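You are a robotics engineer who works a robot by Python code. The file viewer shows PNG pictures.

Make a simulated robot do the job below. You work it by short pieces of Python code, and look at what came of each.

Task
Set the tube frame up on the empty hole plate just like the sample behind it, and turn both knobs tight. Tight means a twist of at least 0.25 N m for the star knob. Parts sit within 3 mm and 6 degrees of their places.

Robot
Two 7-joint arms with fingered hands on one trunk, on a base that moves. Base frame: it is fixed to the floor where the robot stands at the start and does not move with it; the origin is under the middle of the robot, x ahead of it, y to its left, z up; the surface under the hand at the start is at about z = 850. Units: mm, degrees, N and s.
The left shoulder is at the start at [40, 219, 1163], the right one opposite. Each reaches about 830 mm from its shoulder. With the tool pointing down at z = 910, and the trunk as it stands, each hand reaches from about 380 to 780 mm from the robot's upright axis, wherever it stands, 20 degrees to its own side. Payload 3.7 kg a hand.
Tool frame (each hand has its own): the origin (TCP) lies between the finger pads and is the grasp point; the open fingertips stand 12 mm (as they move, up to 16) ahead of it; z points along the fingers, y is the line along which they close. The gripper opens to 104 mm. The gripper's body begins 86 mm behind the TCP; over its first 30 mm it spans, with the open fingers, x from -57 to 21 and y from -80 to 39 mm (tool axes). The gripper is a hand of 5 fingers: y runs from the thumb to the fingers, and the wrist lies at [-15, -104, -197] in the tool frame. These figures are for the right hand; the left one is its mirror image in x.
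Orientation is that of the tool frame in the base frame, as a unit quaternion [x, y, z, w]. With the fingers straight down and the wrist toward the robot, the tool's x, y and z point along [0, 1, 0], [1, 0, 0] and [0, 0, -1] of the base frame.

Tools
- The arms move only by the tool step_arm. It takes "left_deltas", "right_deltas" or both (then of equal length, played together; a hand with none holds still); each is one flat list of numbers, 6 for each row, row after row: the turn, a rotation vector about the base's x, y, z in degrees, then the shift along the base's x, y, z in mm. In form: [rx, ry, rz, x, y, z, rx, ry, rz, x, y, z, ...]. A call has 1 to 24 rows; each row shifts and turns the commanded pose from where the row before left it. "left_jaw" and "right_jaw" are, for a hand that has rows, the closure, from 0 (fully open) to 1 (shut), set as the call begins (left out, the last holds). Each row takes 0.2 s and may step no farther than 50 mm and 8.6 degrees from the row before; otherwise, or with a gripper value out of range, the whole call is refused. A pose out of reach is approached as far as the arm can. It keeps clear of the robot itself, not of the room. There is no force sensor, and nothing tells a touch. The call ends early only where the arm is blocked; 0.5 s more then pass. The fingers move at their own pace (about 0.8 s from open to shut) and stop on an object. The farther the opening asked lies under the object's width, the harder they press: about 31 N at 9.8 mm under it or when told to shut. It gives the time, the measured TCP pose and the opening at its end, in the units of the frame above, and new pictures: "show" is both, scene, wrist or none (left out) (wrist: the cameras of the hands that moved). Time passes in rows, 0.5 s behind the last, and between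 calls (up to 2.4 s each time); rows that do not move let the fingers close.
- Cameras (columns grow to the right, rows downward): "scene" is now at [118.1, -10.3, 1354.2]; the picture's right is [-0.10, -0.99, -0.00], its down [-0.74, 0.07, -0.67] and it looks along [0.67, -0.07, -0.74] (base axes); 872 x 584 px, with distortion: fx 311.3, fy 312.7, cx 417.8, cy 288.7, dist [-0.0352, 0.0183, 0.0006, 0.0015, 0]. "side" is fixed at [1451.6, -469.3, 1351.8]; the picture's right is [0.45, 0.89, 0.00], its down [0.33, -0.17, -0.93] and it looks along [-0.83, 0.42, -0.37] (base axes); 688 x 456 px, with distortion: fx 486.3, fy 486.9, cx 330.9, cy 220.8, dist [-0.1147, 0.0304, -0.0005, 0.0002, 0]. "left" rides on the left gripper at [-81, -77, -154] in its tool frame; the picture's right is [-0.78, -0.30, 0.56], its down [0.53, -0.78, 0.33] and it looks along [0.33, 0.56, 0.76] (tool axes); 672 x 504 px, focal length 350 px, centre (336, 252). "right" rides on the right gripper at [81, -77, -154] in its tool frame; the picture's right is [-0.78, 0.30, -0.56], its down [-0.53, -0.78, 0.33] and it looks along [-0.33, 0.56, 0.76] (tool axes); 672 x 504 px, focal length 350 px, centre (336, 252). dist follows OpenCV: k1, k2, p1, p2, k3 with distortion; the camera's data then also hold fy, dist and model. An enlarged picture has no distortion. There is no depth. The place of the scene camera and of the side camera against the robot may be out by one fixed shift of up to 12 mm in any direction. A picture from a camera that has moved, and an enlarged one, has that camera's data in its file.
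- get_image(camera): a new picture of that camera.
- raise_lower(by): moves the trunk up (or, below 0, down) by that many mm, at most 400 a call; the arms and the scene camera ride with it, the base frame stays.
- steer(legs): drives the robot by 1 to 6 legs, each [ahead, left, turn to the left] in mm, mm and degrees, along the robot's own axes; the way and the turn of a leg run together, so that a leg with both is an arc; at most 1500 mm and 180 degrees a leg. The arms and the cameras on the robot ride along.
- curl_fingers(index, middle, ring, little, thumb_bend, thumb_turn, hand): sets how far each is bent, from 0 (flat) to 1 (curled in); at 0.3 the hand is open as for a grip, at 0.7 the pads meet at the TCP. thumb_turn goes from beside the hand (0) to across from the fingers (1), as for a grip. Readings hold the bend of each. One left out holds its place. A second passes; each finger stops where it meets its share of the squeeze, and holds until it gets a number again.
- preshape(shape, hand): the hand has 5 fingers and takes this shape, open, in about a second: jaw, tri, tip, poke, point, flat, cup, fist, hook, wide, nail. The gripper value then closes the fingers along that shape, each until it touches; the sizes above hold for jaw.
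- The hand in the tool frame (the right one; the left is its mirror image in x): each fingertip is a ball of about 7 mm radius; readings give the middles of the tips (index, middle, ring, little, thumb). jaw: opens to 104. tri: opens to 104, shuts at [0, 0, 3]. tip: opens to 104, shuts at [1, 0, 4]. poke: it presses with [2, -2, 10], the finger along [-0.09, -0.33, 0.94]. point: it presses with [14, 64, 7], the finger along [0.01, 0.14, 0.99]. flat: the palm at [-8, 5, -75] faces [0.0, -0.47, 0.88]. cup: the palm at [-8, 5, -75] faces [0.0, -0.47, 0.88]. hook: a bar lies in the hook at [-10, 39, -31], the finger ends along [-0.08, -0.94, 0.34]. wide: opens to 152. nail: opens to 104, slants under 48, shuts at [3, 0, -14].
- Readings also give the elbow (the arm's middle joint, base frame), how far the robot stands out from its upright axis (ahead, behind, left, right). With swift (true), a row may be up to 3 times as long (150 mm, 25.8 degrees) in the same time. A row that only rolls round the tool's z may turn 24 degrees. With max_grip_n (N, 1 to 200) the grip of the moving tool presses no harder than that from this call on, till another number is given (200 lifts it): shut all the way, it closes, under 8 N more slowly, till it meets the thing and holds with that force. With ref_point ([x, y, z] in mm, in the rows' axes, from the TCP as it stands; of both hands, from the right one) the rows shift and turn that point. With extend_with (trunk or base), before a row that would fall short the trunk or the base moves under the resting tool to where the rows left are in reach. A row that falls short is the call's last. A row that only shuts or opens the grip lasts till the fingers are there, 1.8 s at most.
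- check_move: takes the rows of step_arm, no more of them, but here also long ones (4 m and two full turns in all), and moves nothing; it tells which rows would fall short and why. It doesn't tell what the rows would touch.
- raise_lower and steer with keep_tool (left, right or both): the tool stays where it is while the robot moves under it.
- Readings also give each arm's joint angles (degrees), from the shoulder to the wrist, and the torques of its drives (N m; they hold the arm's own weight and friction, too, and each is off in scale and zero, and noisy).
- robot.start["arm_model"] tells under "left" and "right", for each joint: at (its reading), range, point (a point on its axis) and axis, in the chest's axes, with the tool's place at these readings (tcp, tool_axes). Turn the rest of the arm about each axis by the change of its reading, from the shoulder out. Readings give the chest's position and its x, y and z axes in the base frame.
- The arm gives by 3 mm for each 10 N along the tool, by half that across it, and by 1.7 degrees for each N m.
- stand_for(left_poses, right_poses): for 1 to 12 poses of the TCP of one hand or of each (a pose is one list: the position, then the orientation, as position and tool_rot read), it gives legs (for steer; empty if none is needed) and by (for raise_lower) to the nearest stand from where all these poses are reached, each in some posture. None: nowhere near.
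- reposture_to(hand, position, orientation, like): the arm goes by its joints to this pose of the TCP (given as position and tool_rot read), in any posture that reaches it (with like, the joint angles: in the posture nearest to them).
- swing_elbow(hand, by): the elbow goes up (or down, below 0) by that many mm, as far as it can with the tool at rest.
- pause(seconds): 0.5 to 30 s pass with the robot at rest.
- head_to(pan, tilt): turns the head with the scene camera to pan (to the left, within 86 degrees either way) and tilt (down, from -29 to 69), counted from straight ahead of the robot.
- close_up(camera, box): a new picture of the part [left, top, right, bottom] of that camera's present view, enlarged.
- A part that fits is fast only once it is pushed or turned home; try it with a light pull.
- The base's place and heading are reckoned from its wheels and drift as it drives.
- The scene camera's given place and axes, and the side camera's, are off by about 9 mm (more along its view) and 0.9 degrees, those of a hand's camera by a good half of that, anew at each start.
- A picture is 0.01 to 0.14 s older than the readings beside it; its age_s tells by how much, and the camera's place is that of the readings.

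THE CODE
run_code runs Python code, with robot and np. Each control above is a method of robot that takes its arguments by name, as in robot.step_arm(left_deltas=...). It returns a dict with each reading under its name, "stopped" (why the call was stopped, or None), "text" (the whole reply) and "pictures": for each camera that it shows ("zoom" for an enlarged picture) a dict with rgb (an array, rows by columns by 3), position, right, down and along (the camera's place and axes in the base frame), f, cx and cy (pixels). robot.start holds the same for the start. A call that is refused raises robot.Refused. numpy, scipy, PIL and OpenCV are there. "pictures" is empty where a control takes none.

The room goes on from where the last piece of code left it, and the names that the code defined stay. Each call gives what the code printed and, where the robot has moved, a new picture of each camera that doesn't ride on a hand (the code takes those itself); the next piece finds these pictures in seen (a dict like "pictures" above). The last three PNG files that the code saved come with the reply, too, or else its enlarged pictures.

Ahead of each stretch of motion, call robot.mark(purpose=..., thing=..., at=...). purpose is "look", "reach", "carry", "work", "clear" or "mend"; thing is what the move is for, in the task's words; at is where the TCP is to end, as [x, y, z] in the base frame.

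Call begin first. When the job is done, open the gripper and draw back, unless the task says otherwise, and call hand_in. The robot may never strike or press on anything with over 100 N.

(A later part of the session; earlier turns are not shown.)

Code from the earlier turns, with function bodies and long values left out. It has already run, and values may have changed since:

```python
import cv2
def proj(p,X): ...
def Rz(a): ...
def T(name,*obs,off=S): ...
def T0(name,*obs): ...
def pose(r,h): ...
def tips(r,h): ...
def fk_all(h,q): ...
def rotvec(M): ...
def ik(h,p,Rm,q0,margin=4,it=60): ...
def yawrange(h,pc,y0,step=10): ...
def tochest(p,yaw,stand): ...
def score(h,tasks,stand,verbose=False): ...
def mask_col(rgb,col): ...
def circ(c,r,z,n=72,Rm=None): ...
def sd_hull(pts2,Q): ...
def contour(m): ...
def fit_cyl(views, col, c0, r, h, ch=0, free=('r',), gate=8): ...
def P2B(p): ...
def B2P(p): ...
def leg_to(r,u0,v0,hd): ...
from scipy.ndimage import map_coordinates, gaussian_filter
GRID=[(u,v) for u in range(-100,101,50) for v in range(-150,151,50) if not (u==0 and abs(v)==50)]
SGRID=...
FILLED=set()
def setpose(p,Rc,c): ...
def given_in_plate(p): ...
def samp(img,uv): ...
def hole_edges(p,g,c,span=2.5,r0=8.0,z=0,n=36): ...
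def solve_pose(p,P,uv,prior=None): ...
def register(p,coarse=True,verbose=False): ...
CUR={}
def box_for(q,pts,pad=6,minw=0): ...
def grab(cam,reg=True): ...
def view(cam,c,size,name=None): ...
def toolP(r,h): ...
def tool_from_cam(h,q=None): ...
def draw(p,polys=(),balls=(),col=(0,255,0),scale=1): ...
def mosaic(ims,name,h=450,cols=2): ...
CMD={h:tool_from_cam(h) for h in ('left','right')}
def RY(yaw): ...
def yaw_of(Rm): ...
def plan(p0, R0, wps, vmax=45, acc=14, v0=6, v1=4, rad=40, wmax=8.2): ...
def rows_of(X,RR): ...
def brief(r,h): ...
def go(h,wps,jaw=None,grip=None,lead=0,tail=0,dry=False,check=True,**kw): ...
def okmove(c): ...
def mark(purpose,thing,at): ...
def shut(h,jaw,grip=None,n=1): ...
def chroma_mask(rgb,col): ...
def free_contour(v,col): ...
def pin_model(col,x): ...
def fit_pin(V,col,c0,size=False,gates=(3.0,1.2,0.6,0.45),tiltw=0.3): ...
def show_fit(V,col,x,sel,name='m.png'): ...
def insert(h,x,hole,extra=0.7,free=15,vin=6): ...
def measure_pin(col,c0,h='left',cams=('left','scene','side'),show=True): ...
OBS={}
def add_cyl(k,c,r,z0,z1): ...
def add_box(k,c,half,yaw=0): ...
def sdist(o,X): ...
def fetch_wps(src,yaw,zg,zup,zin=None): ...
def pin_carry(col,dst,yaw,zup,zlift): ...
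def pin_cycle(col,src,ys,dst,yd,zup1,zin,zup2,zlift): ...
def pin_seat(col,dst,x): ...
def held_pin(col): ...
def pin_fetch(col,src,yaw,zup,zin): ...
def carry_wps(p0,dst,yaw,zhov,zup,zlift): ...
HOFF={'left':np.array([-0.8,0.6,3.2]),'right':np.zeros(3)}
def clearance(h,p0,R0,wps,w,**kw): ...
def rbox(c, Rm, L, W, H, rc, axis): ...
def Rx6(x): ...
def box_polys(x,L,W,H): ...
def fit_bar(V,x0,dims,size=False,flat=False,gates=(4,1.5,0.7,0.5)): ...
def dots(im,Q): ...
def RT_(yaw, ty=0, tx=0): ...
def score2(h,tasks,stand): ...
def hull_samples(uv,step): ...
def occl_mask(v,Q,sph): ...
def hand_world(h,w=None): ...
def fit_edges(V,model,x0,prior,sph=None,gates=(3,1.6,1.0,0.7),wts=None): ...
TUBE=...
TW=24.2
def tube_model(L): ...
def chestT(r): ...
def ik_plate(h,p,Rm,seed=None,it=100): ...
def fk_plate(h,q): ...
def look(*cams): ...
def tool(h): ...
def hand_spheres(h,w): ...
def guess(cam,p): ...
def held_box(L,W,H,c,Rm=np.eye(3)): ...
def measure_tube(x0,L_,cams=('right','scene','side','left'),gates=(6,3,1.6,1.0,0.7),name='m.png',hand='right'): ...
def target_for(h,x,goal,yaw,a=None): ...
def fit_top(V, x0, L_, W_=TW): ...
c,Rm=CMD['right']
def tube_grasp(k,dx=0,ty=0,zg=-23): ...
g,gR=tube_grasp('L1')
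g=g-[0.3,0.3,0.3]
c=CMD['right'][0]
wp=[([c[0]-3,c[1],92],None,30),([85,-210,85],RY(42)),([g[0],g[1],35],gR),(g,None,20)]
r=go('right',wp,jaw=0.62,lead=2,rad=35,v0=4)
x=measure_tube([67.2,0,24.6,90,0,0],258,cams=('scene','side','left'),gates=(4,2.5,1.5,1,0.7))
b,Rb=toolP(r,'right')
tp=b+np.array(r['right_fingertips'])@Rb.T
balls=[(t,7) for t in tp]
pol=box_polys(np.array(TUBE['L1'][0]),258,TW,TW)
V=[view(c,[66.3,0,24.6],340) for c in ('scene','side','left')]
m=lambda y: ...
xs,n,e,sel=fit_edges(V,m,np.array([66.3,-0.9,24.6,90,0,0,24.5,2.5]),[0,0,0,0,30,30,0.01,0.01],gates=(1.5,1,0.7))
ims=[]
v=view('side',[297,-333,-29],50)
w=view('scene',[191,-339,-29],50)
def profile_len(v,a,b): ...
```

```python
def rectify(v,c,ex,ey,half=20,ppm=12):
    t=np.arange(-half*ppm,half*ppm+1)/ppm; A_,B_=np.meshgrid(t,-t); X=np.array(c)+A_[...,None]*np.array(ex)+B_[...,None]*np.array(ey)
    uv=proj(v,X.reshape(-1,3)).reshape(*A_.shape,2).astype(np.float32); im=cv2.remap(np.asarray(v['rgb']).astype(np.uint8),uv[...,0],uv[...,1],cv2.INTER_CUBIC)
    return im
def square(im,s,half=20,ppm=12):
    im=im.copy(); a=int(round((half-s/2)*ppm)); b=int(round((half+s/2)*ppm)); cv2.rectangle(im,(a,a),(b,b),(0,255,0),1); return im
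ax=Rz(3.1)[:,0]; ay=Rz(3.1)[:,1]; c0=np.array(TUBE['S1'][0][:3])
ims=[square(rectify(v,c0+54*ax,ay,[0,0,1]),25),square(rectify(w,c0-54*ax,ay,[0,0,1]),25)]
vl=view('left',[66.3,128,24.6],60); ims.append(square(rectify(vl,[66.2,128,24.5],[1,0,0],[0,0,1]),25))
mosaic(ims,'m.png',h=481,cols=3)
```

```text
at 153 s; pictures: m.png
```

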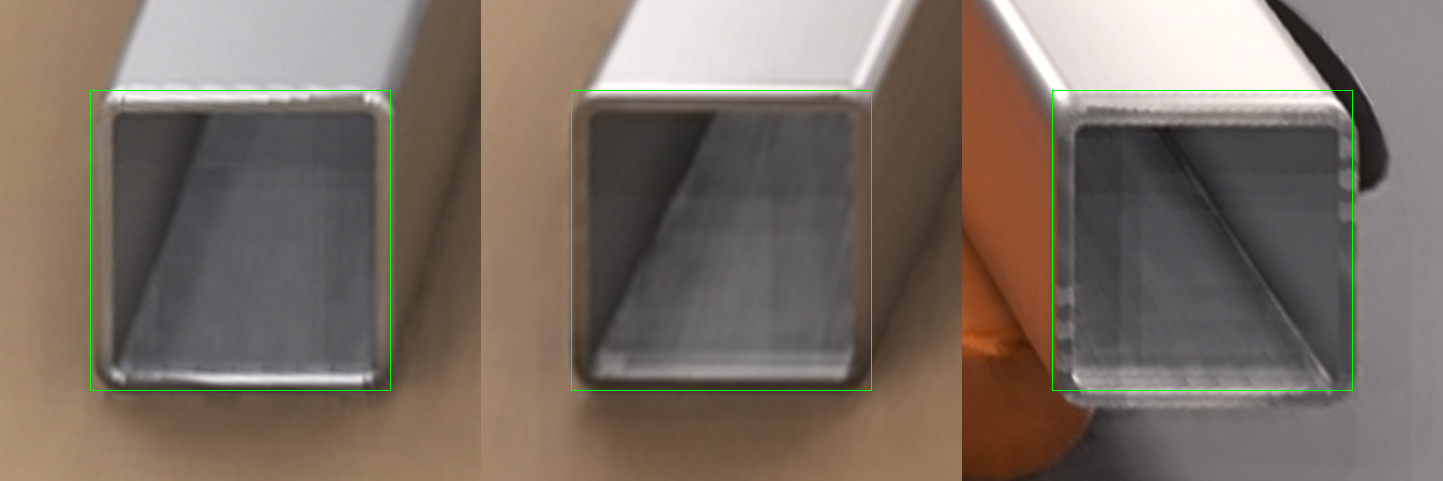

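```python
TW=25.0
def tube_model(L): return lambda y: rbox(y[:3],Rx6(y),L,TW,TW,3.0,'x')
def measure_tube(x0,L_,cams=('right','scene','side','left'),gates=(6,3,1.6,1.0,0.7),name='m.png',flat=False):
    V=[view(c,x0[:3],L_*1.15+40) for c in cams if CUR[c].get('rms',0)<1]
    sph=np.vstack([hand_world('right'),hand_world('left')])
    x,n,e,sel=fit_edges(V,tube_model(L_),np.array(x0,float),[0.02,0.02,0.02,0.02,30 if flat else 1.5,30 if flat else 0.02],sph=sph,gates=gates); print('  tube',x.round(2).tolist(),n,e)
    if name: mosaic([dots(draw(v,box_polys(x,L_,TW,TW)[:2]),Q) for v,Q in zip(V,sel)],name)
    return x
xF=measure_tube([66.3,-0.5,24.5,90,0,0],258.5,cams=('scene','side','left'),gates=(1.5,1,0.7),name=None,flat=True)
add_box('far tube',(xF[0],xF[1],24.5),(129,12.5,12.5),90)
mark('reach','long tube',CMD['right'][0])
r=shut('right',1.0,grip=25); assert 12<r['right_finger_gap']<26
OBS.pop('L1'); c=CMD['right'][0]
wp=[([c[0],c[1],60],None,30),([-30,-235,92],RY(20)),([-60,0,90],RY(0)),([-60,0,42],None,22)]
print(clearance('right',*CMD['right'],wp,17,held=held_box(258,TW,TW,[0,0,6.5]),rad=45,top=5,skip=['table']))
go('right',wp,rad=45,v0=4,acc=11,vmax=42,wmax=7.5,dry=True)
```

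```text
tube [66.26, -0.93, 24.62, 90.14, 0.0, 0.0] [205, 155, 109] 0.14
t=154.5 right read [ 111.9 -478.7  -23.3] yaw 88.4 tilt [-0.   0.1] cmd [ 111.3 -478.7  -23.3] gap 17.9 q [67, 72, -78, 74, 124, -72, -86] stopped: None
  tips [[8.3, 17.4, 4.1], [-7.9, 17.1, 4.9], [-24.3, -7.1, -61.5], [-36.2, -8.0, -66.4], [0.0, -17.3, 2.7]]
[(8.1, ('p', -100, -50), [-60.0, 0.0, 42.0]), (8.1, ('p', -100, 50), [-60.0, 0.0, 42.0]), (11.0, ('p', -50, 100), [-60.0, 0.0, 42.0]), (11.4, ('p', -50, 0), [-60.0, 0.0, 42.0]), (11.4, ('p', -50, -100), [-60.0, 0.0, 42.0])]
22 rows right hand would fall short: row 13 (row 13: joint 4 at its end (1 is at the shoulder); short by 19.0 mm and 5.0 degrees; another posture of the arm reaches the last pose; with extend_with the robot looks for a place from which the rows are in reach)
right fingertips at the last pose, as now bent (base frame): [[565.0, 51.0, 930.0], [559.0, 36.0, 930.0], [530.0, 30.0, 995.0], [525.0, 19.0, 1001.0], [530.0, 56.0, 931.0]]
at 155 s; pictures: scene, side, 438_zoom.png, 439_zoom.png, 440_zoom.png
```

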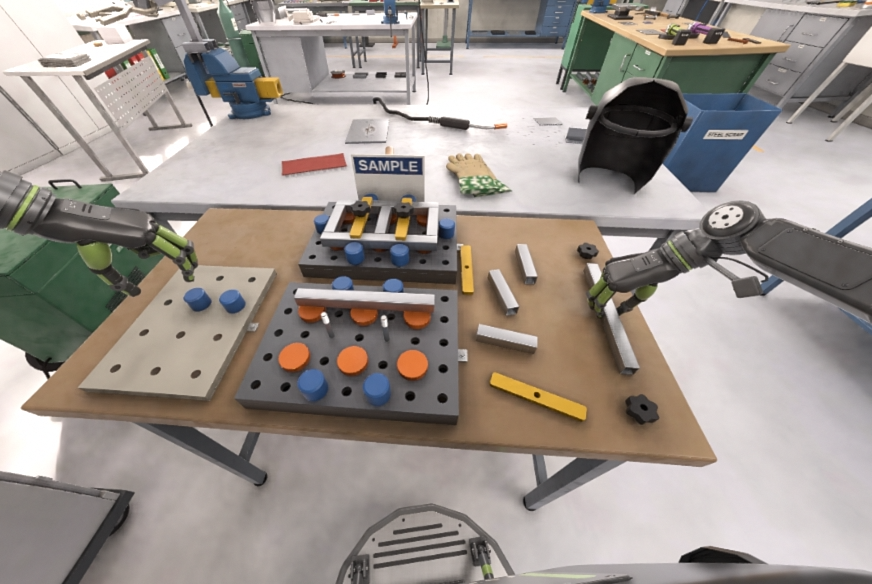

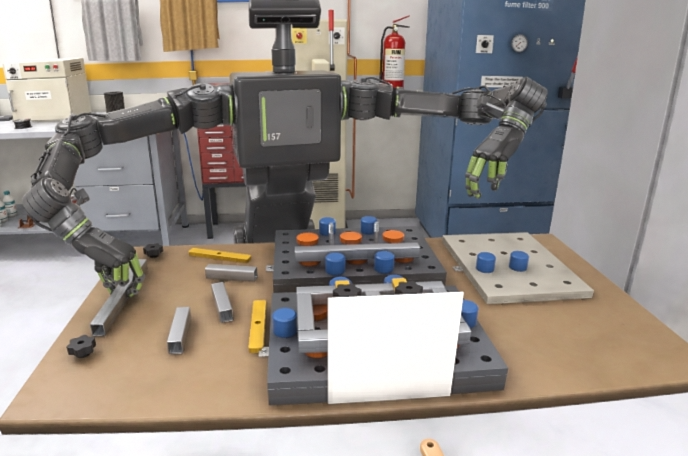

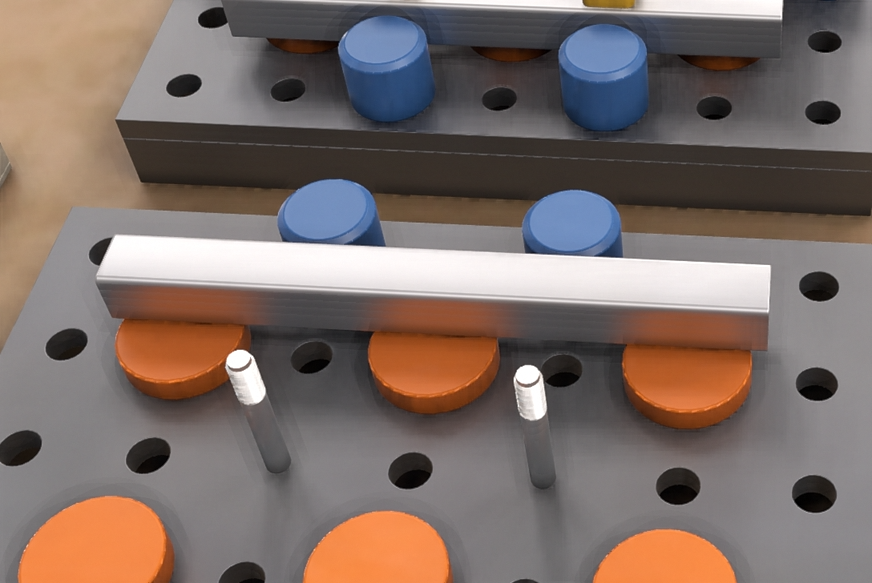

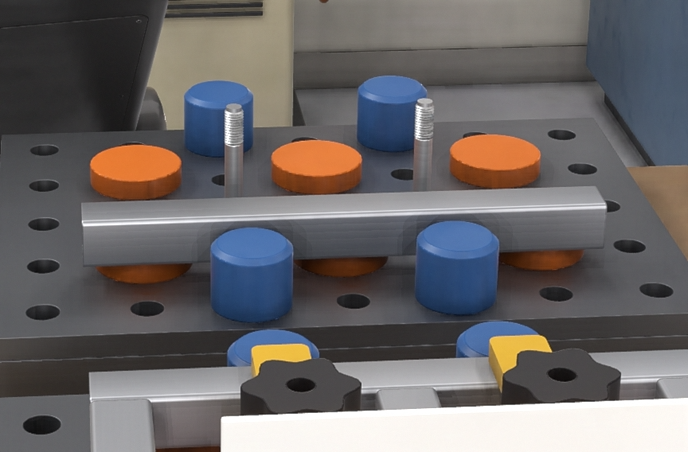

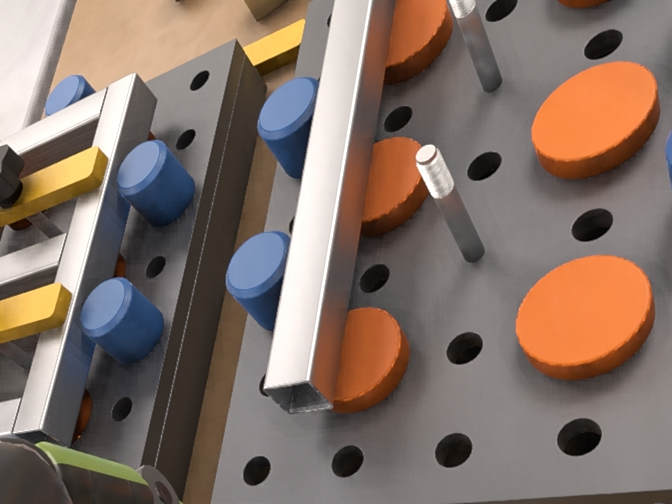

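```python
c=CMD['right'][0]
wp=[([c[0],c[1],60],None,30),([35,-190,100],RY(33)),([-60,0,98],RY(0)),([-60,0,42],None,22)]
cl=clearance('right',*CMD['right'],wp,17,held=held_box(258,TW,TW,[0,0,6.5]),rad=40,top=5,skip=['table']); print(cl); assert cl[0][0]>5
mark('carry','long tube',(-67.5,0,31))
r=go('right',wp,rad=40,v0=4,acc=11,vmax=43,wmax=7.5)
look('right','scene','side','left'); a,Ra=tool('right'); print(r['right_fingertips'])
x=measure_tube([a[0]-1.5,a[1],a[2]-6.7,yaw_of(Ra)+90,0,0],258.5)
```

```text
[(8.1, ('p', -100, -50), [-60.0, 0.0, 42.0]), (8.1, ('p', -100, 50), [-60.0, 0.0, 42.0]), (11.0, ('p', -50, 100), [-60.0, 0.0, 42.0]), (11.4, ('p', -50, 0), [-60.0, 0.0, 42.0]), (11.4, ('p', -50, -100), [-60.0, 0.0, 42.0])]
t=159.7 right read [-58.9   0.2  41.8] yaw 0.1 tilt [0.1 0.1] cmd [-60.   0.  42.] gap 17.6 q [93, -1, -98, 111, 59, -102, 123] stopped: None
  reg [('right', 8, 0.08), ('scene', 11, 0.05), ('left', 10, 0.03)]
  tool cam [-57.2  -0.4  41. ] yaw 0.06 [0.1 0.1] cam-read [ 1.7 -0.6 -0.8] cam-cmd [ 2.8 -0.4 -1. ]
[[9.9, 15.7, 3.7], [-10.4, 16.9, 5.0], [-24.3, -4.5, -65.5], [-37.1, -6.2, -71.3], [-1.8, -17.5, 3.4]]
  tube [-59.25, -2.5, 35.31, 91.4, 1.98, 0.98] [103, 114, 147, 80] 0.14
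at 160 s; pictures: scene, side, m.png
```

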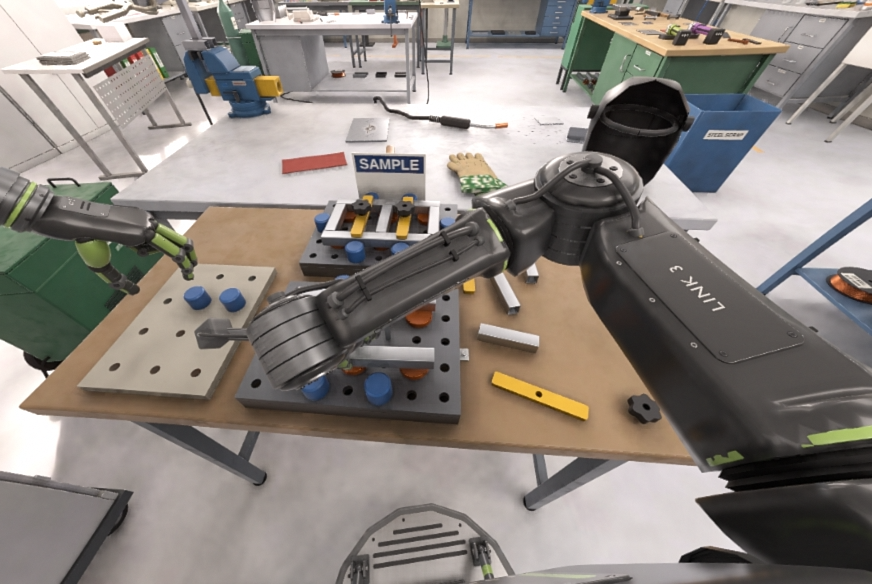

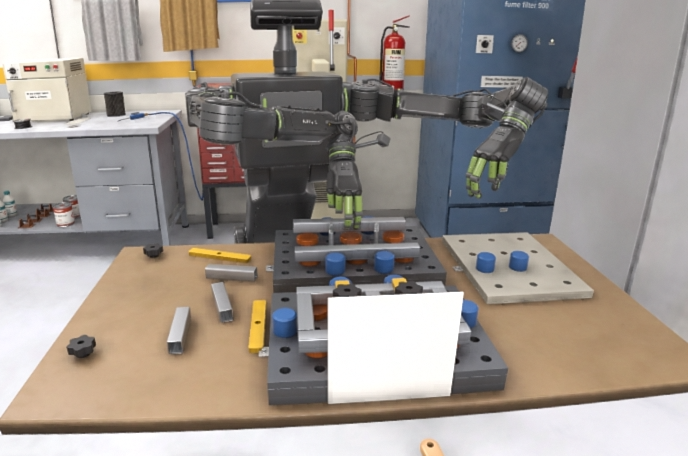

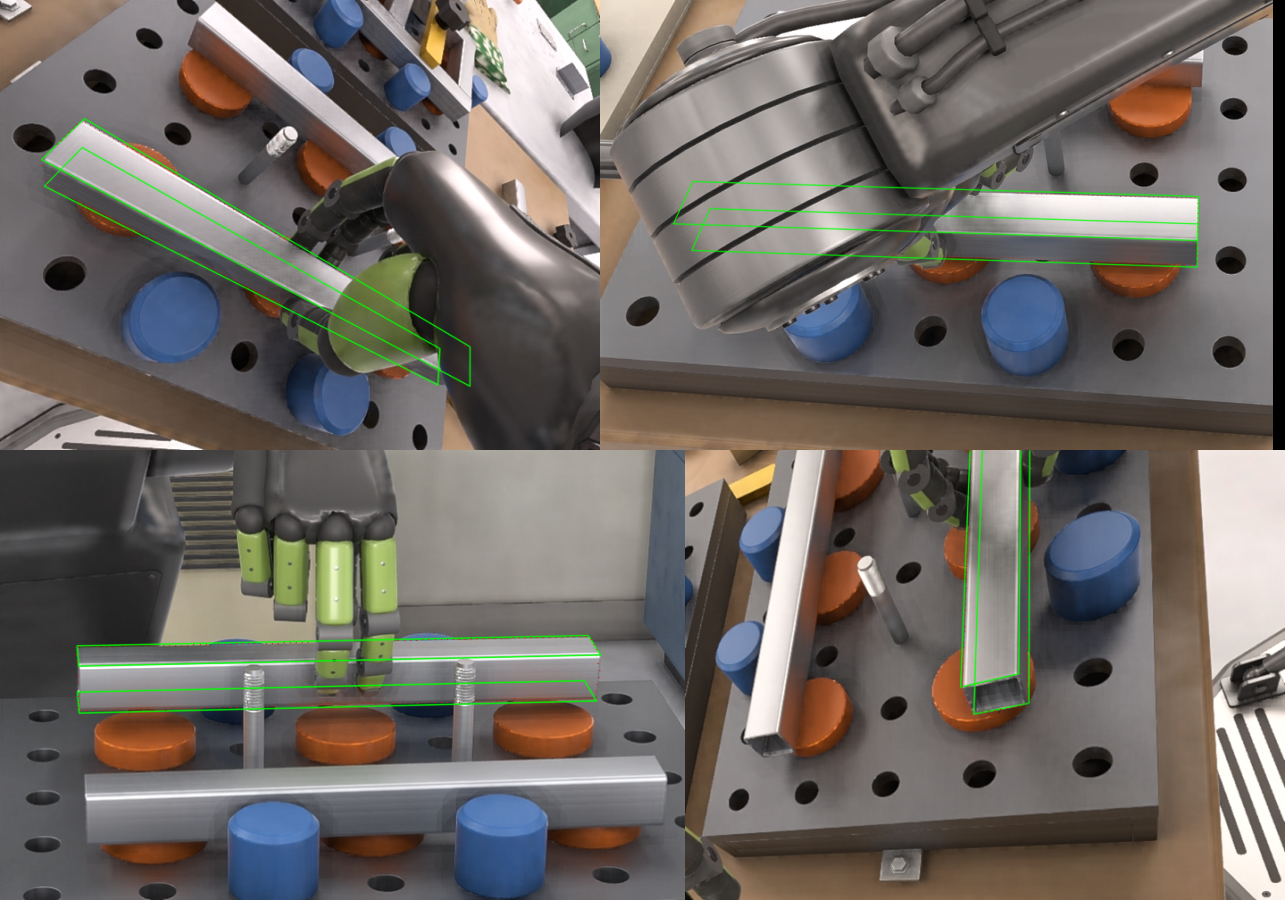

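```python
x[4]=0
tp,tR=target_for('right',x,(-68.5,0.2,24.0),90); print(tp)
r=go('right',[(tp+[0,0,5],tR,6),(tp,None,3)],rad=2,v0=4,v1=2)
look('right','scene','side','left'); a,Ra=tool('right')
x=measure_tube([-68,0,24.5,90,0,0],258.5,gates=(2.5,1.5,1,0.7))
```

```text
[-69.2   2.6  30.7]
t=160.8 right read [-67.    2.3  30.7] yaw -1.2 tilt [-0.2  0.7] cmd [-69.2   2.6  30.7] gap 17.6 q [88, -2, -97, 112, 55, -105, 124] stopped: None
  reg [('right', 8, 0.05), ('scene', 11, 0.07), ('left', 10, 0.05)]
  tool cam [-66.2   1.5  30.2] yaw -1.24 [-0.   0.7] cam-read [ 0.8 -0.8 -0.5] cam-cmd [ 3.  -1.1 -0.6]
  tube [-68.39, 0.03, 24.71, 90.19, 0.94, 0.04] [92, 102, 156, 82] 0.15
at 161 s; pictures: scene, side, m.png
```

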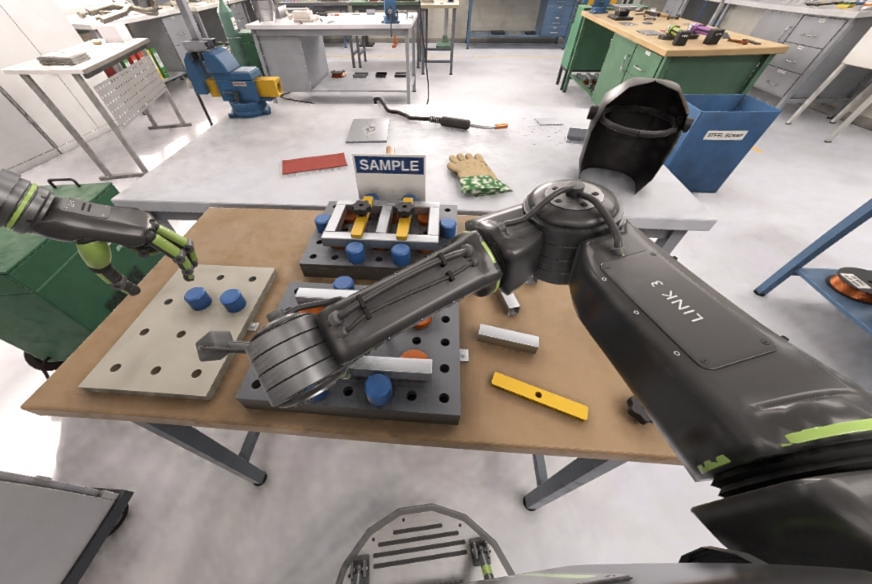

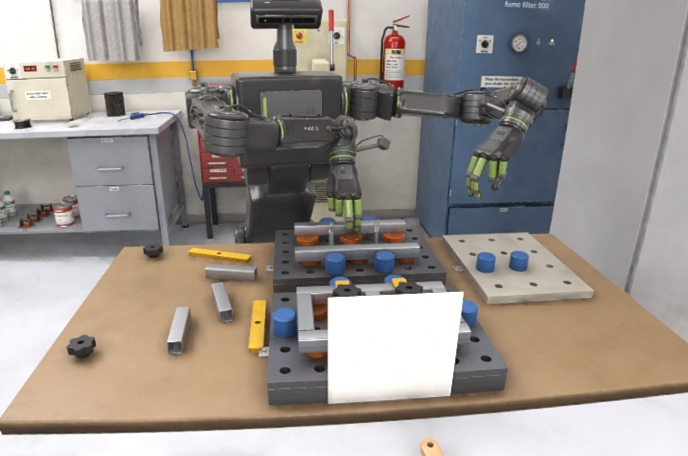

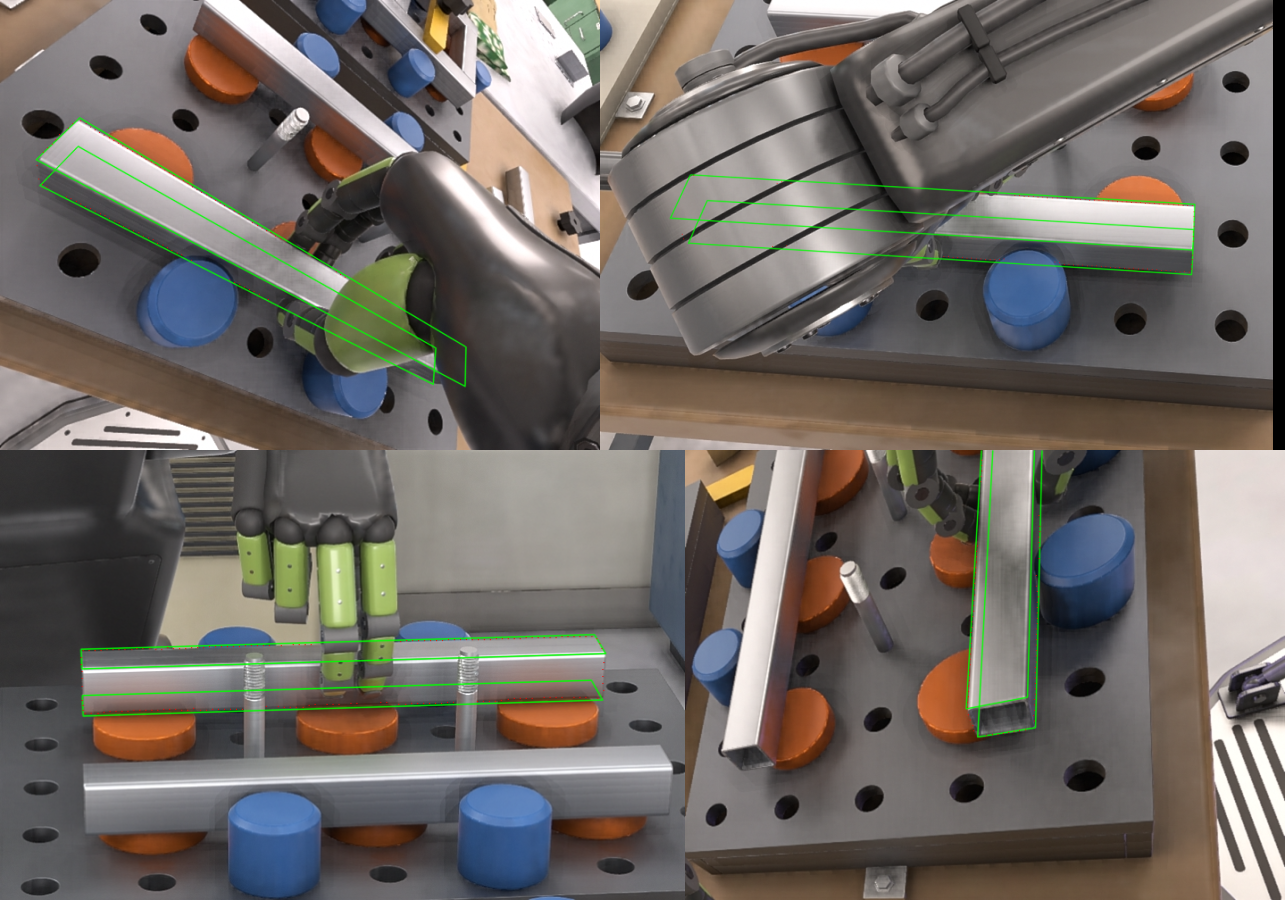

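```python
add_box('near tube',(x[0],x[1],24.5),(129,12.5,12.5),90)
def static_cl(h,p,Rm,w,skip=(),top=2):
    S_=hand_spheres(h,w); W=np.array(p)+S_[:,:3]@Rm.T
    o=[(round(float((sdist(o,W)-S_[:,3]).min()),1),k) for k,o in OBS.items() if k not in skip]; o.sort(key=lambda t:t[0]); return o[:top]
for ty in (-20,-10,0,10):
    print(ty,[(dx,min(static_cl('right',(dx,1,z),RT_(90,ty),21,skip=['plate'],top=1)[0] for z in (32,40,50))) for dx in (-26,-22,-18,-14,10,14,18,22,26)])
for v_ in (117,-117):
    for ty in (0,-10): print(v_,ty,static_cl('right',(-1,v_+1,31),RT_(90,ty),24,top=3))
```

```text
-20 [(-26, (6.1, ('p', -50, 0))), (-22, (6.5, 'studL')), (-18, (3.5, 'studL')), (-14, (0.4, 'studL')), (10, (-3.6, 'studL')), (14, (-2.6, 'studR')), (18, (-2.0, 'studR')), (22, (-1.9, 'studL')), (26, (-1.3, 'studL'))]
-10 [(-26, (7.3, ('p', -50, 0))), (-22, (3.8, 'studL')), (-18, (0.1, 'studL')), (-14, (-3.3, 'studL')), (10, (-1.0, 'studR')), (14, (-1.4, 'studL')), (18, (-1.6, 'studL')), (22, (-0.6, 'studL')), (26, (1.4, 'studL'))]
0 [(-26, (2.4, 'studL')), (-22, (-1.2, 'studL')), (-18, (-4.3, 'studL')), (-14, (-6.6, 'studL')), (10, (-0.8, 'studL')), (14, (-0.4, 'studL')), (18, (1.0, 'studL')), (22, (3.3, 'studL')), (26, (6.1, 'studL'))]
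10 [(-26, (-3.7, 'studL')), (-22, (-7.1, 'studL')), (-18, (-8.1, 'studL')), (-14, (-8.1, 'studL')), (10, (0.9, 'studL')), (14, (2.6, 'studL')), (18, (4.9, 'studL')), (22, (7.8, 'studL')), (26, (7.3, ('p', 50, 0)))]
117 0 [(11.2, 'studL'), (19.2, 'plate'), (21.5, ('p', -50, 100))]
117 -10 [(12.1, 'studL'), (17.7, 'plate'), (21.9, ('p', -50, 100))]
-117 0 [(6.9, 'studR'), (14.4, ('p', -50, -100)), (15.9, ('p', 50, -100))]
-117 -10 [(5.4, 'studR'), (14.0, ('p', -50, -100)), (16.5, ('p', 50, -100))]
at 161 s; pictures: none, as the robot has not moved
```

```python
HOFF['right']=np.array([1.0,0,0])
g,gR=tube_grasp('S2'); g=g-[0.3,0.3,0]; c=CMD['right'][0]
wp=[([c[0],c[1],95],None,30),([60,-150,88],RY(55)),([g[0],g[1],40],gR),(g,None,20)]
cl=clearance('right',*CMD['right'],wp,27,rad=35,top=5,skip=['table']); print(cl); assert cl[0][0]>2.5
mark('reach','short tube',g)
r=go('right',wp,jaw=0.62,lead=2,rad=35,v0=4)
look('scene','side','left')
xN=measure_tube([-68.3,0,24.5,90,0,0],258.5,cams=('scene','side','left'),gates=(2.5,1.5,1,0.7),flat=True,name=None)
xF=measure_tube([66.3,-0.5,24.5,90,0,0],258.5,cams=('scene','side','left'),gates=(1.5,1,0.7),name=None,flat=True)
b,_=toolP(r,'right'); assert np.linalg.norm(b-g)<4
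r=shut('right',1.0,grip=25); assert 12<r['right_finger_gap']<26
OBS.pop('S2'); c=CMD['right'][0]
wp=[([c[0],c[1],75],None,30),([85,-130,104],RY(98)),([-1.5,118.5,104],RY(90)),([-1.5,118.5,63],None,20)]
cl=clearance('right',*CMD['right'],wp,17,held=held_box(108,TW,TW,[0,-1.5,6.5]),rad=35,top=5,skip=['table']); print(cl); assert cl[0][0]>4
mark('carry','short tube',(-1,118,31))
r=go('right',wp,rad=35,v0=4)
look('right','scene','side','left'); a,Ra=tool('right'); print(r['right_fingertips'])
x=measure_tube([a[0],a[1]-2,a[2]-6.3,yaw_of(Ra)-90,0,0],108)
```

```text
[(6.7, 'near tube', [-68.0, 3.0, 31.0]), (6.9, 'S2', [154.0, -273.0, -17.0]), (7.2, ('p', -50, 0), [-68.0, 3.0, 31.0]), (15.5, 'barF', [154.0, -273.0, -23.0]), (17.4, 'studR', [-22.0, -52.0, 92.0])]
t=166.9 right read [ 154.2 -273.3  -23.8] yaw 105.2 tilt [-0.1  0.1] cmd [ 153.4 -272.7  -23. ] gap 40.6 q [76, 44, -84, 67, 119, -72, -80] stopped: None
  reg [('scene', 20, 0.04), ('left', 10, 0.06)]
  tube [-68.42, 0.09, 24.68, 90.2, 0.0, 0.04] [170, 155, 102] 0.19
  tube [66.21, -1.04, 24.63, 90.12, 0.0, 0.0] [198, 175, 136] 0.19
t=168.2 right read [ 154.1 -273.4  -24. ] yaw 105.2 tilt [-0.1  0.1] cmd [ 153.4 -272.7  -23. ] gap 21.5 q [76, 44, -84, 67, 119, -72, -80] stopped: None
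  tips [[9.0, 17.1, 3.8], [-9.2, 17.1, 3.8], [-24.8, -6.9, -56.0], [-35.3, -8.5, -62.3], [0.4, -18.8, 2.6]]
[(8.1, 'far tube', [-0.0, 118.0, 63.0]), (8.6, 'near tube', [-0.0, 118.0, 63.0]), (21.1, 'barF', [154.0, -273.0, -23.0]), (21.7, 'studL', [26.0, 41.0, 104.0]), (21.7, 'studR', [54.0, -38.0, 104.0])]
t=172.0 right read [ -0.7 119.   62.1] yaw 90.0 tilt [-0.3 -0.3] cmd [ -1.5 118.5  63. ] gap 18.8 q [92, 0, -94, 77, 94, -49, -3] stopped: None
  reg [('right', 3, 9), ('scene', 17, 0.04), ('left', 7, 0.03)]
  tool cam [ -1.5 121.6  61.7] yaw 89.97 [-0.3 -0.3] cam-read [-0.7  2.5 -0.4] cam-cmd [ 0.   3.1 -1.3]
[[7.1, 17.3, 2.2], [-9.2, 17.1, 3.8], [-25.0, -4.9, -64.4], [-37.1, -5.3, -70.1], [-0.2, -17.5, 3.1]]
  tube [-0.82, 119.02, 56.35, -0.54, -3.09, -0.19] [63, 25, 83] 0.22
at 172 s; pictures: scene, side, m.png
```

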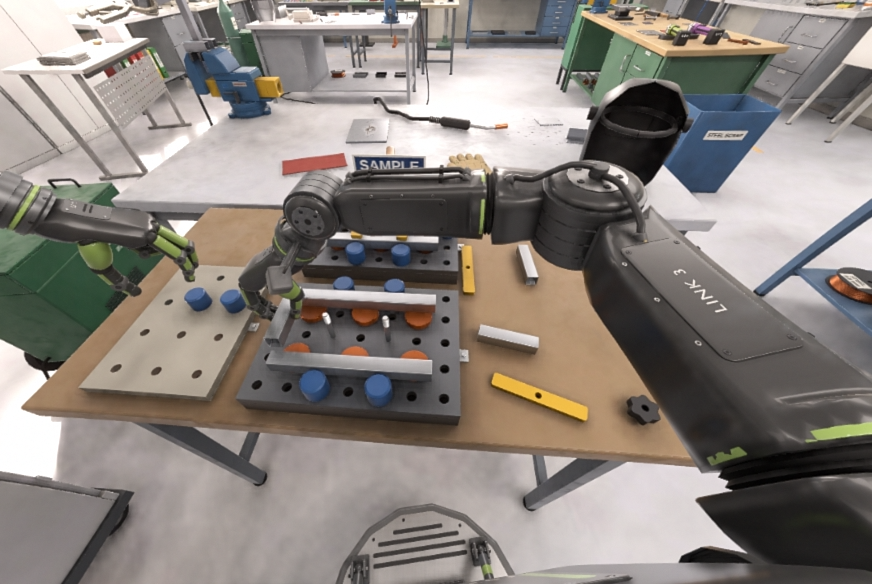

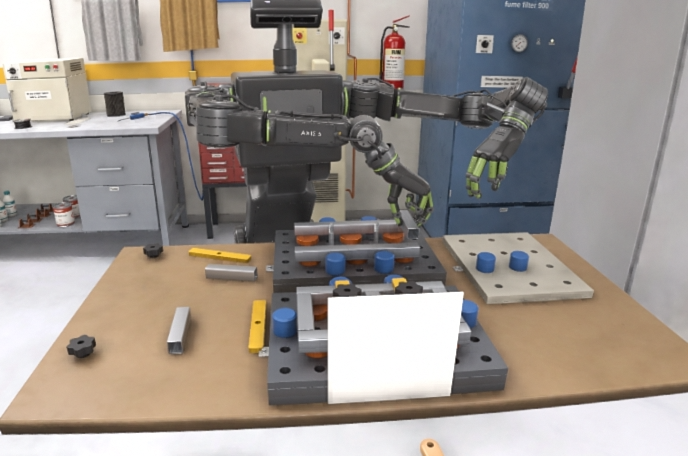

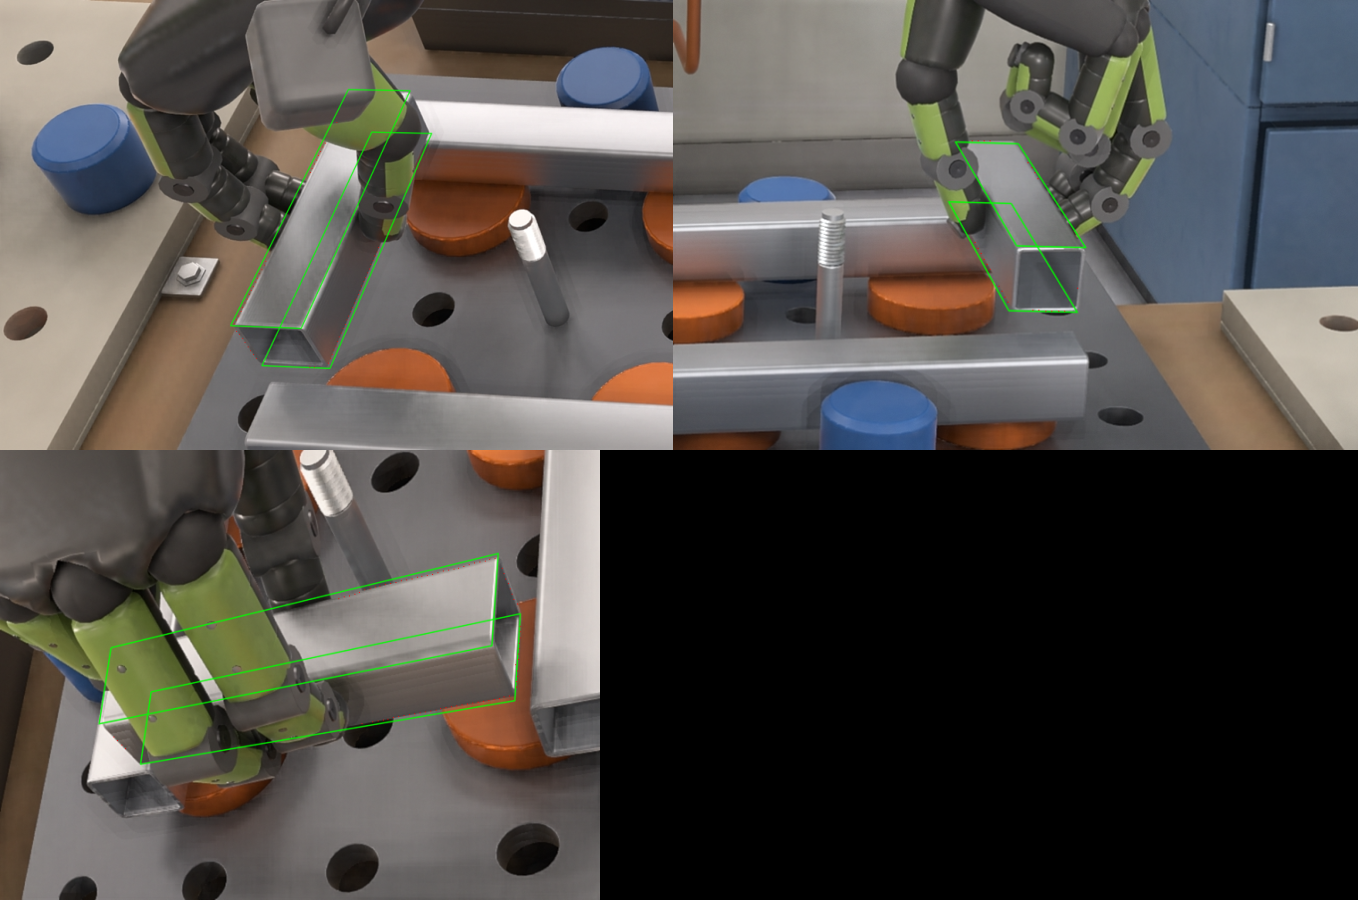

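```python
def register_hand(q0):
    q=register(dict(q0))
    if q['n']>=6: return q
    G=np.array([g for g in GRID if g not in FILLED]+SGRID,float); g=gaussian_filter(np.asarray(q0['rgb']).astype(float).mean(2),0.6)
    P=[];UV=[]
    for c in G:
        for p_ in (q,q0):
            cc=hole_edges(p_,g,c)
            if cc is not None: P.append([*c,0]); UV.append(proj(p_,[*cc,0])[0]); break
    if len(P)<2: q0['n']=len(P); q0['rms']=9; return q0
    q,rms=solve_pose(q0,np.array(P),np.array(UV),prior=0.04); q['n']=len(P); q['rms']=round(float(rms),2); return q
_grab=grab
def grab(cam,reg=True):
    if cam in ('left','right'):
        p=robot.get_image(camera=cam)['pictures'][cam]; q=guess(cam,p); q['raw']=p; CUR[cam]=register_hand(q); return CUR[cam]
    return _grab(cam,reg)
look('right'); a,Ra=tool('right')
def tube_edges(y,L_,v):
    # straight model edges that face the camera: silhouette sides, outer and inner square of the visible end
    Rm=Rx6(y); cam=(v['position']-y[:3])@Rm; E=[]
    for s in (-1,1):
        if s*cam[0]>L_/2+15:
            for hw,ext in ((11.0,8.5),):
                for k in (-1,1): E+=[([s*L_/2,k*hw,-ext],[s*L_/2,k*hw,ext]),([s*L_/2,-ext,k*hw],[s*L_/2,ext,k*hw])]
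    return [(np.array(a)@Rm.T+y[:3],np.array(b)@Rm.T+y[:3]) for a,b in E]
def ends_view(y,L_,cams,name='m2.png'):
    Rm=Rx6(y); ims=[]
    for cm in cams:
        cam=(CUR[cm]['position']-y[:3])@Rm; s=1 if cam[0]>0 else -1
        if abs(cam[0])<L_/2+15: continue
        c=y[:3]+s*L_/2*Rm[:,0]; v=view(cm,c,55); ims.append(square(square(rectify(v,c,s*Rm[:,1],Rm[:,2]),25),22))
    mosaic(ims,name,h=340,cols=4)
def measure_tube(x0,L_,cams=('right','scene','side','left'),gates=(6,3,1.6,1.0,0.7),name='m.png',flat=False):
    V=[view(c,x0[:3],L_*1.15+40) for c in cams if CUR[c].get('rms',0)<1]
    sph=np.vstack([hand_world('right'),hand_world('left')])
    x,n,e,sel=fit_edges(V,tube_model(L_),np.array(x0,float),[0.02,0.02,0.02,0.02,30 if flat else 8,30 if flat else 0.02],sph=sph,gates=gates); print('  tube',x.round(2).tolist(),n,e)
    if name: mosaic([dots(draw(v,box_polys(x,L_,TW,TW)[:2]),Q) for v,Q in zip(V,sel)],name)
    return x
x=measure_tube([-0.8,119,56.3,-0.3,0,0],108,gates=(2,1.5,1,0.7))
ends_view(x,108,('right','scene','side','left'))
```

```text
reg [('right', 3, 0.05)]
  tool cam [ -1.5 121.2  61.7] yaw 90.06 [-0.4 -0.2] cam-read [-0.8  2.1 -0.4] cam-cmd [-0.   2.7 -1.3]
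  tube [-0.56, 119.0, 56.42, -0.66, -0.01, 0.08] [69, 62, 32, 80] 0.2
at 172 s; pictures: m.png, m2.png
```

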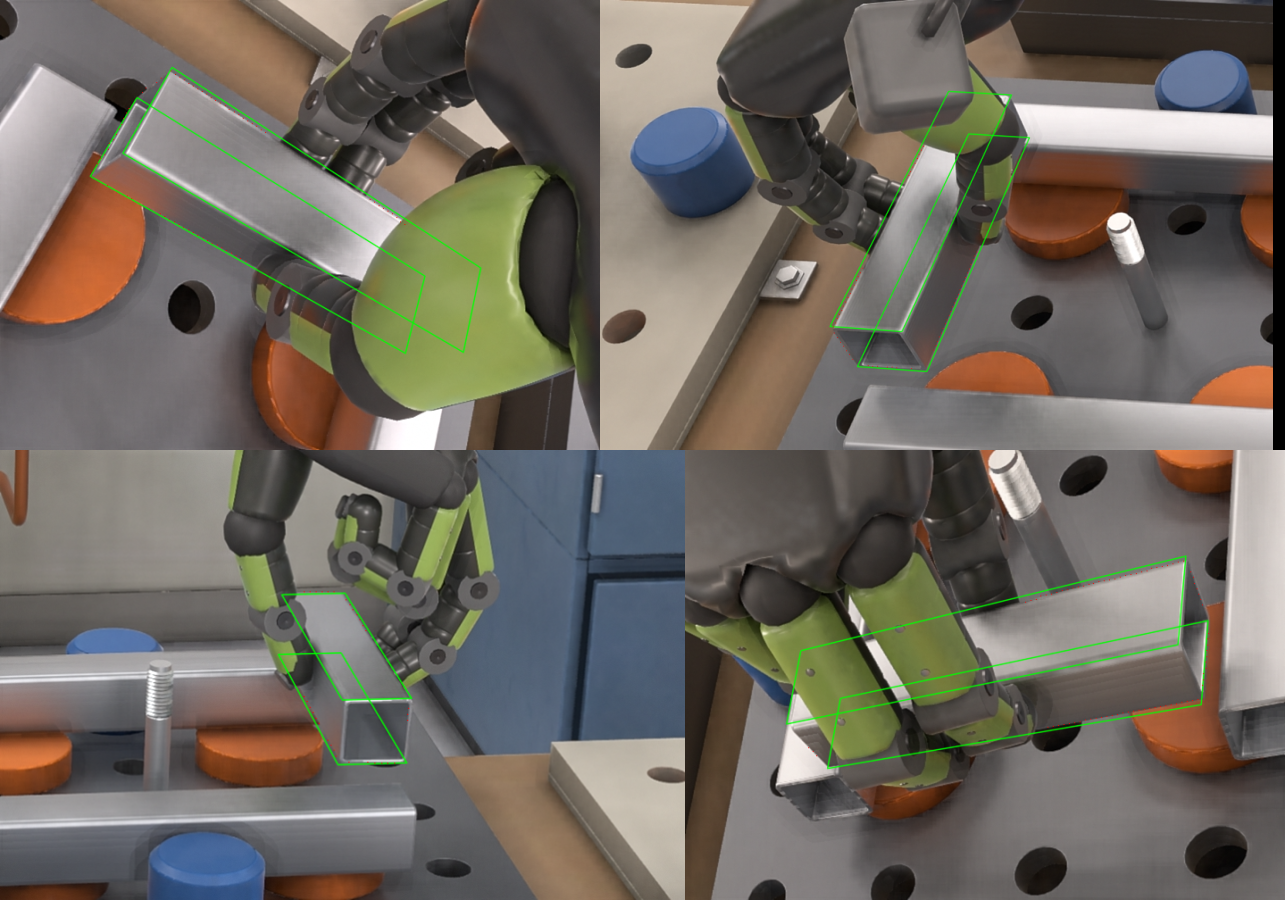

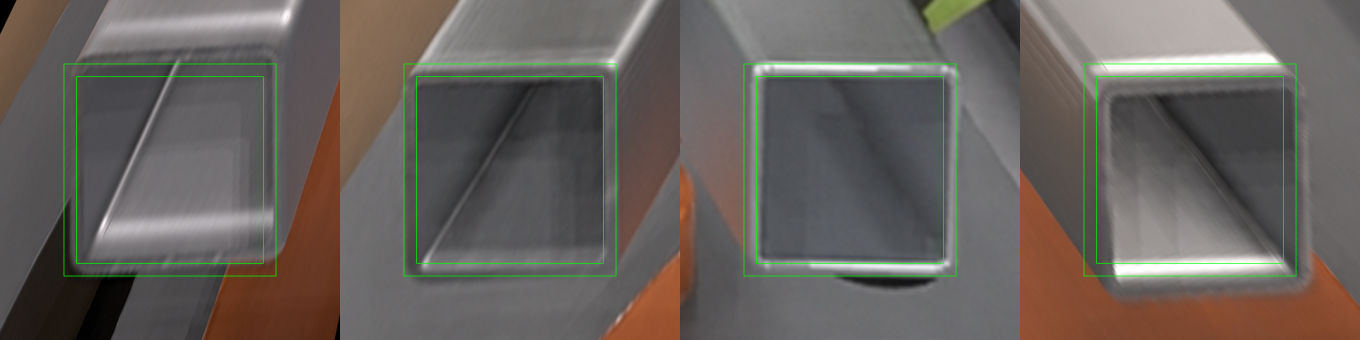

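```python
def slot(v):
    un=xN[0]-(v-xN[1])*np.tan(np.radians(xN[3]-90))+12.5; uf=xF[0]-(v-xF[1])*np.tan(np.radians(xF[3]-90))-12.5
    return (un+uf)/2,uf-un
def short_insert(x,v):
    u,wd=slot(v); print('  slot',round(u,2),round(wd,2)); x=x.copy(); x[4]=0
    tp,tR=target_for('right',x,(u,v,44.0),0.15)
    r=go('right',[(tp+[0,0,7.5],tR,5),(tp,None,3.5)],rad=1.5,v0=4,v1=2.5)
    look('right','scene','side','left'); a,Ra=tool('right')
    x=measure_tube([u,v,44,0.15,0,0],108,gates=(3,1.5,1,0.7))
    assert abs(x[2]-44)<2 and abs(x[5])<1.5,'not entered'
    x[4]=0; tp,tR=target_for('right',x,(x[0]+np.clip(u-x[0],-0.5,0.5),v,24.0),0.15)
    r=go('right',[(tp,tR,7)],v0=4,v1=2.5)
    look('right','scene','side','left'); a,Ra=tool('right')
    return measure_tube([u,v,24.5,0.15,0,0],108,gates=(2,1.5,1,0.7))
x=short_insert(x,116.2)
```

```text
slot -1.43 109.79
t=173.3 right read [ -2.2 115.   51.1] yaw 90.5 tilt [ 0.1 -0.3] cmd [ -2.4 115.7  50.6] gap 18.7 q [90, 1, -95, 78, 93, -48, -3] stopped: None
  reg [('right', 3, 0.05), ('scene', 17, 0.04), ('left', 6, 0.05)]
  tool cam [ -1.8 118.5  50.3] yaw 90.58 [ 0.1 -0.2] cam-read [ 0.4  3.5 -0.8] cam-cmd [ 0.6  2.8 -0.3]
  tube [-0.71, 116.14, 45.01, -0.3, -0.02, -0.62] [80, 55, 33, 78] 0.24
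t=174.7 right read [ -3.4 116.1  28.6] yaw 91.2 tilt [-0.6 -0. ] cmd [ -2.9 115.7  29.6] gap 18.5 q [89, 1, -97, 77, 94, -46, -5] stopped: None
  reg [('right', 1, 9), ('scene', 15, 0.07), ('left', 7, 0.05)]
  tool cam [ -3.4 116.1  28.6] yaw 91.20 [-0.6 -0. ] cam-read [-0.  0.  0.] cam-cmd [-0.6  0.4 -1. ]
  tube [-0.91, 115.98, 24.03, 2.0, -0.0, 0.24] [39, 13, 74] 0.21
at 175 s; pictures: scene, side, m.png
```

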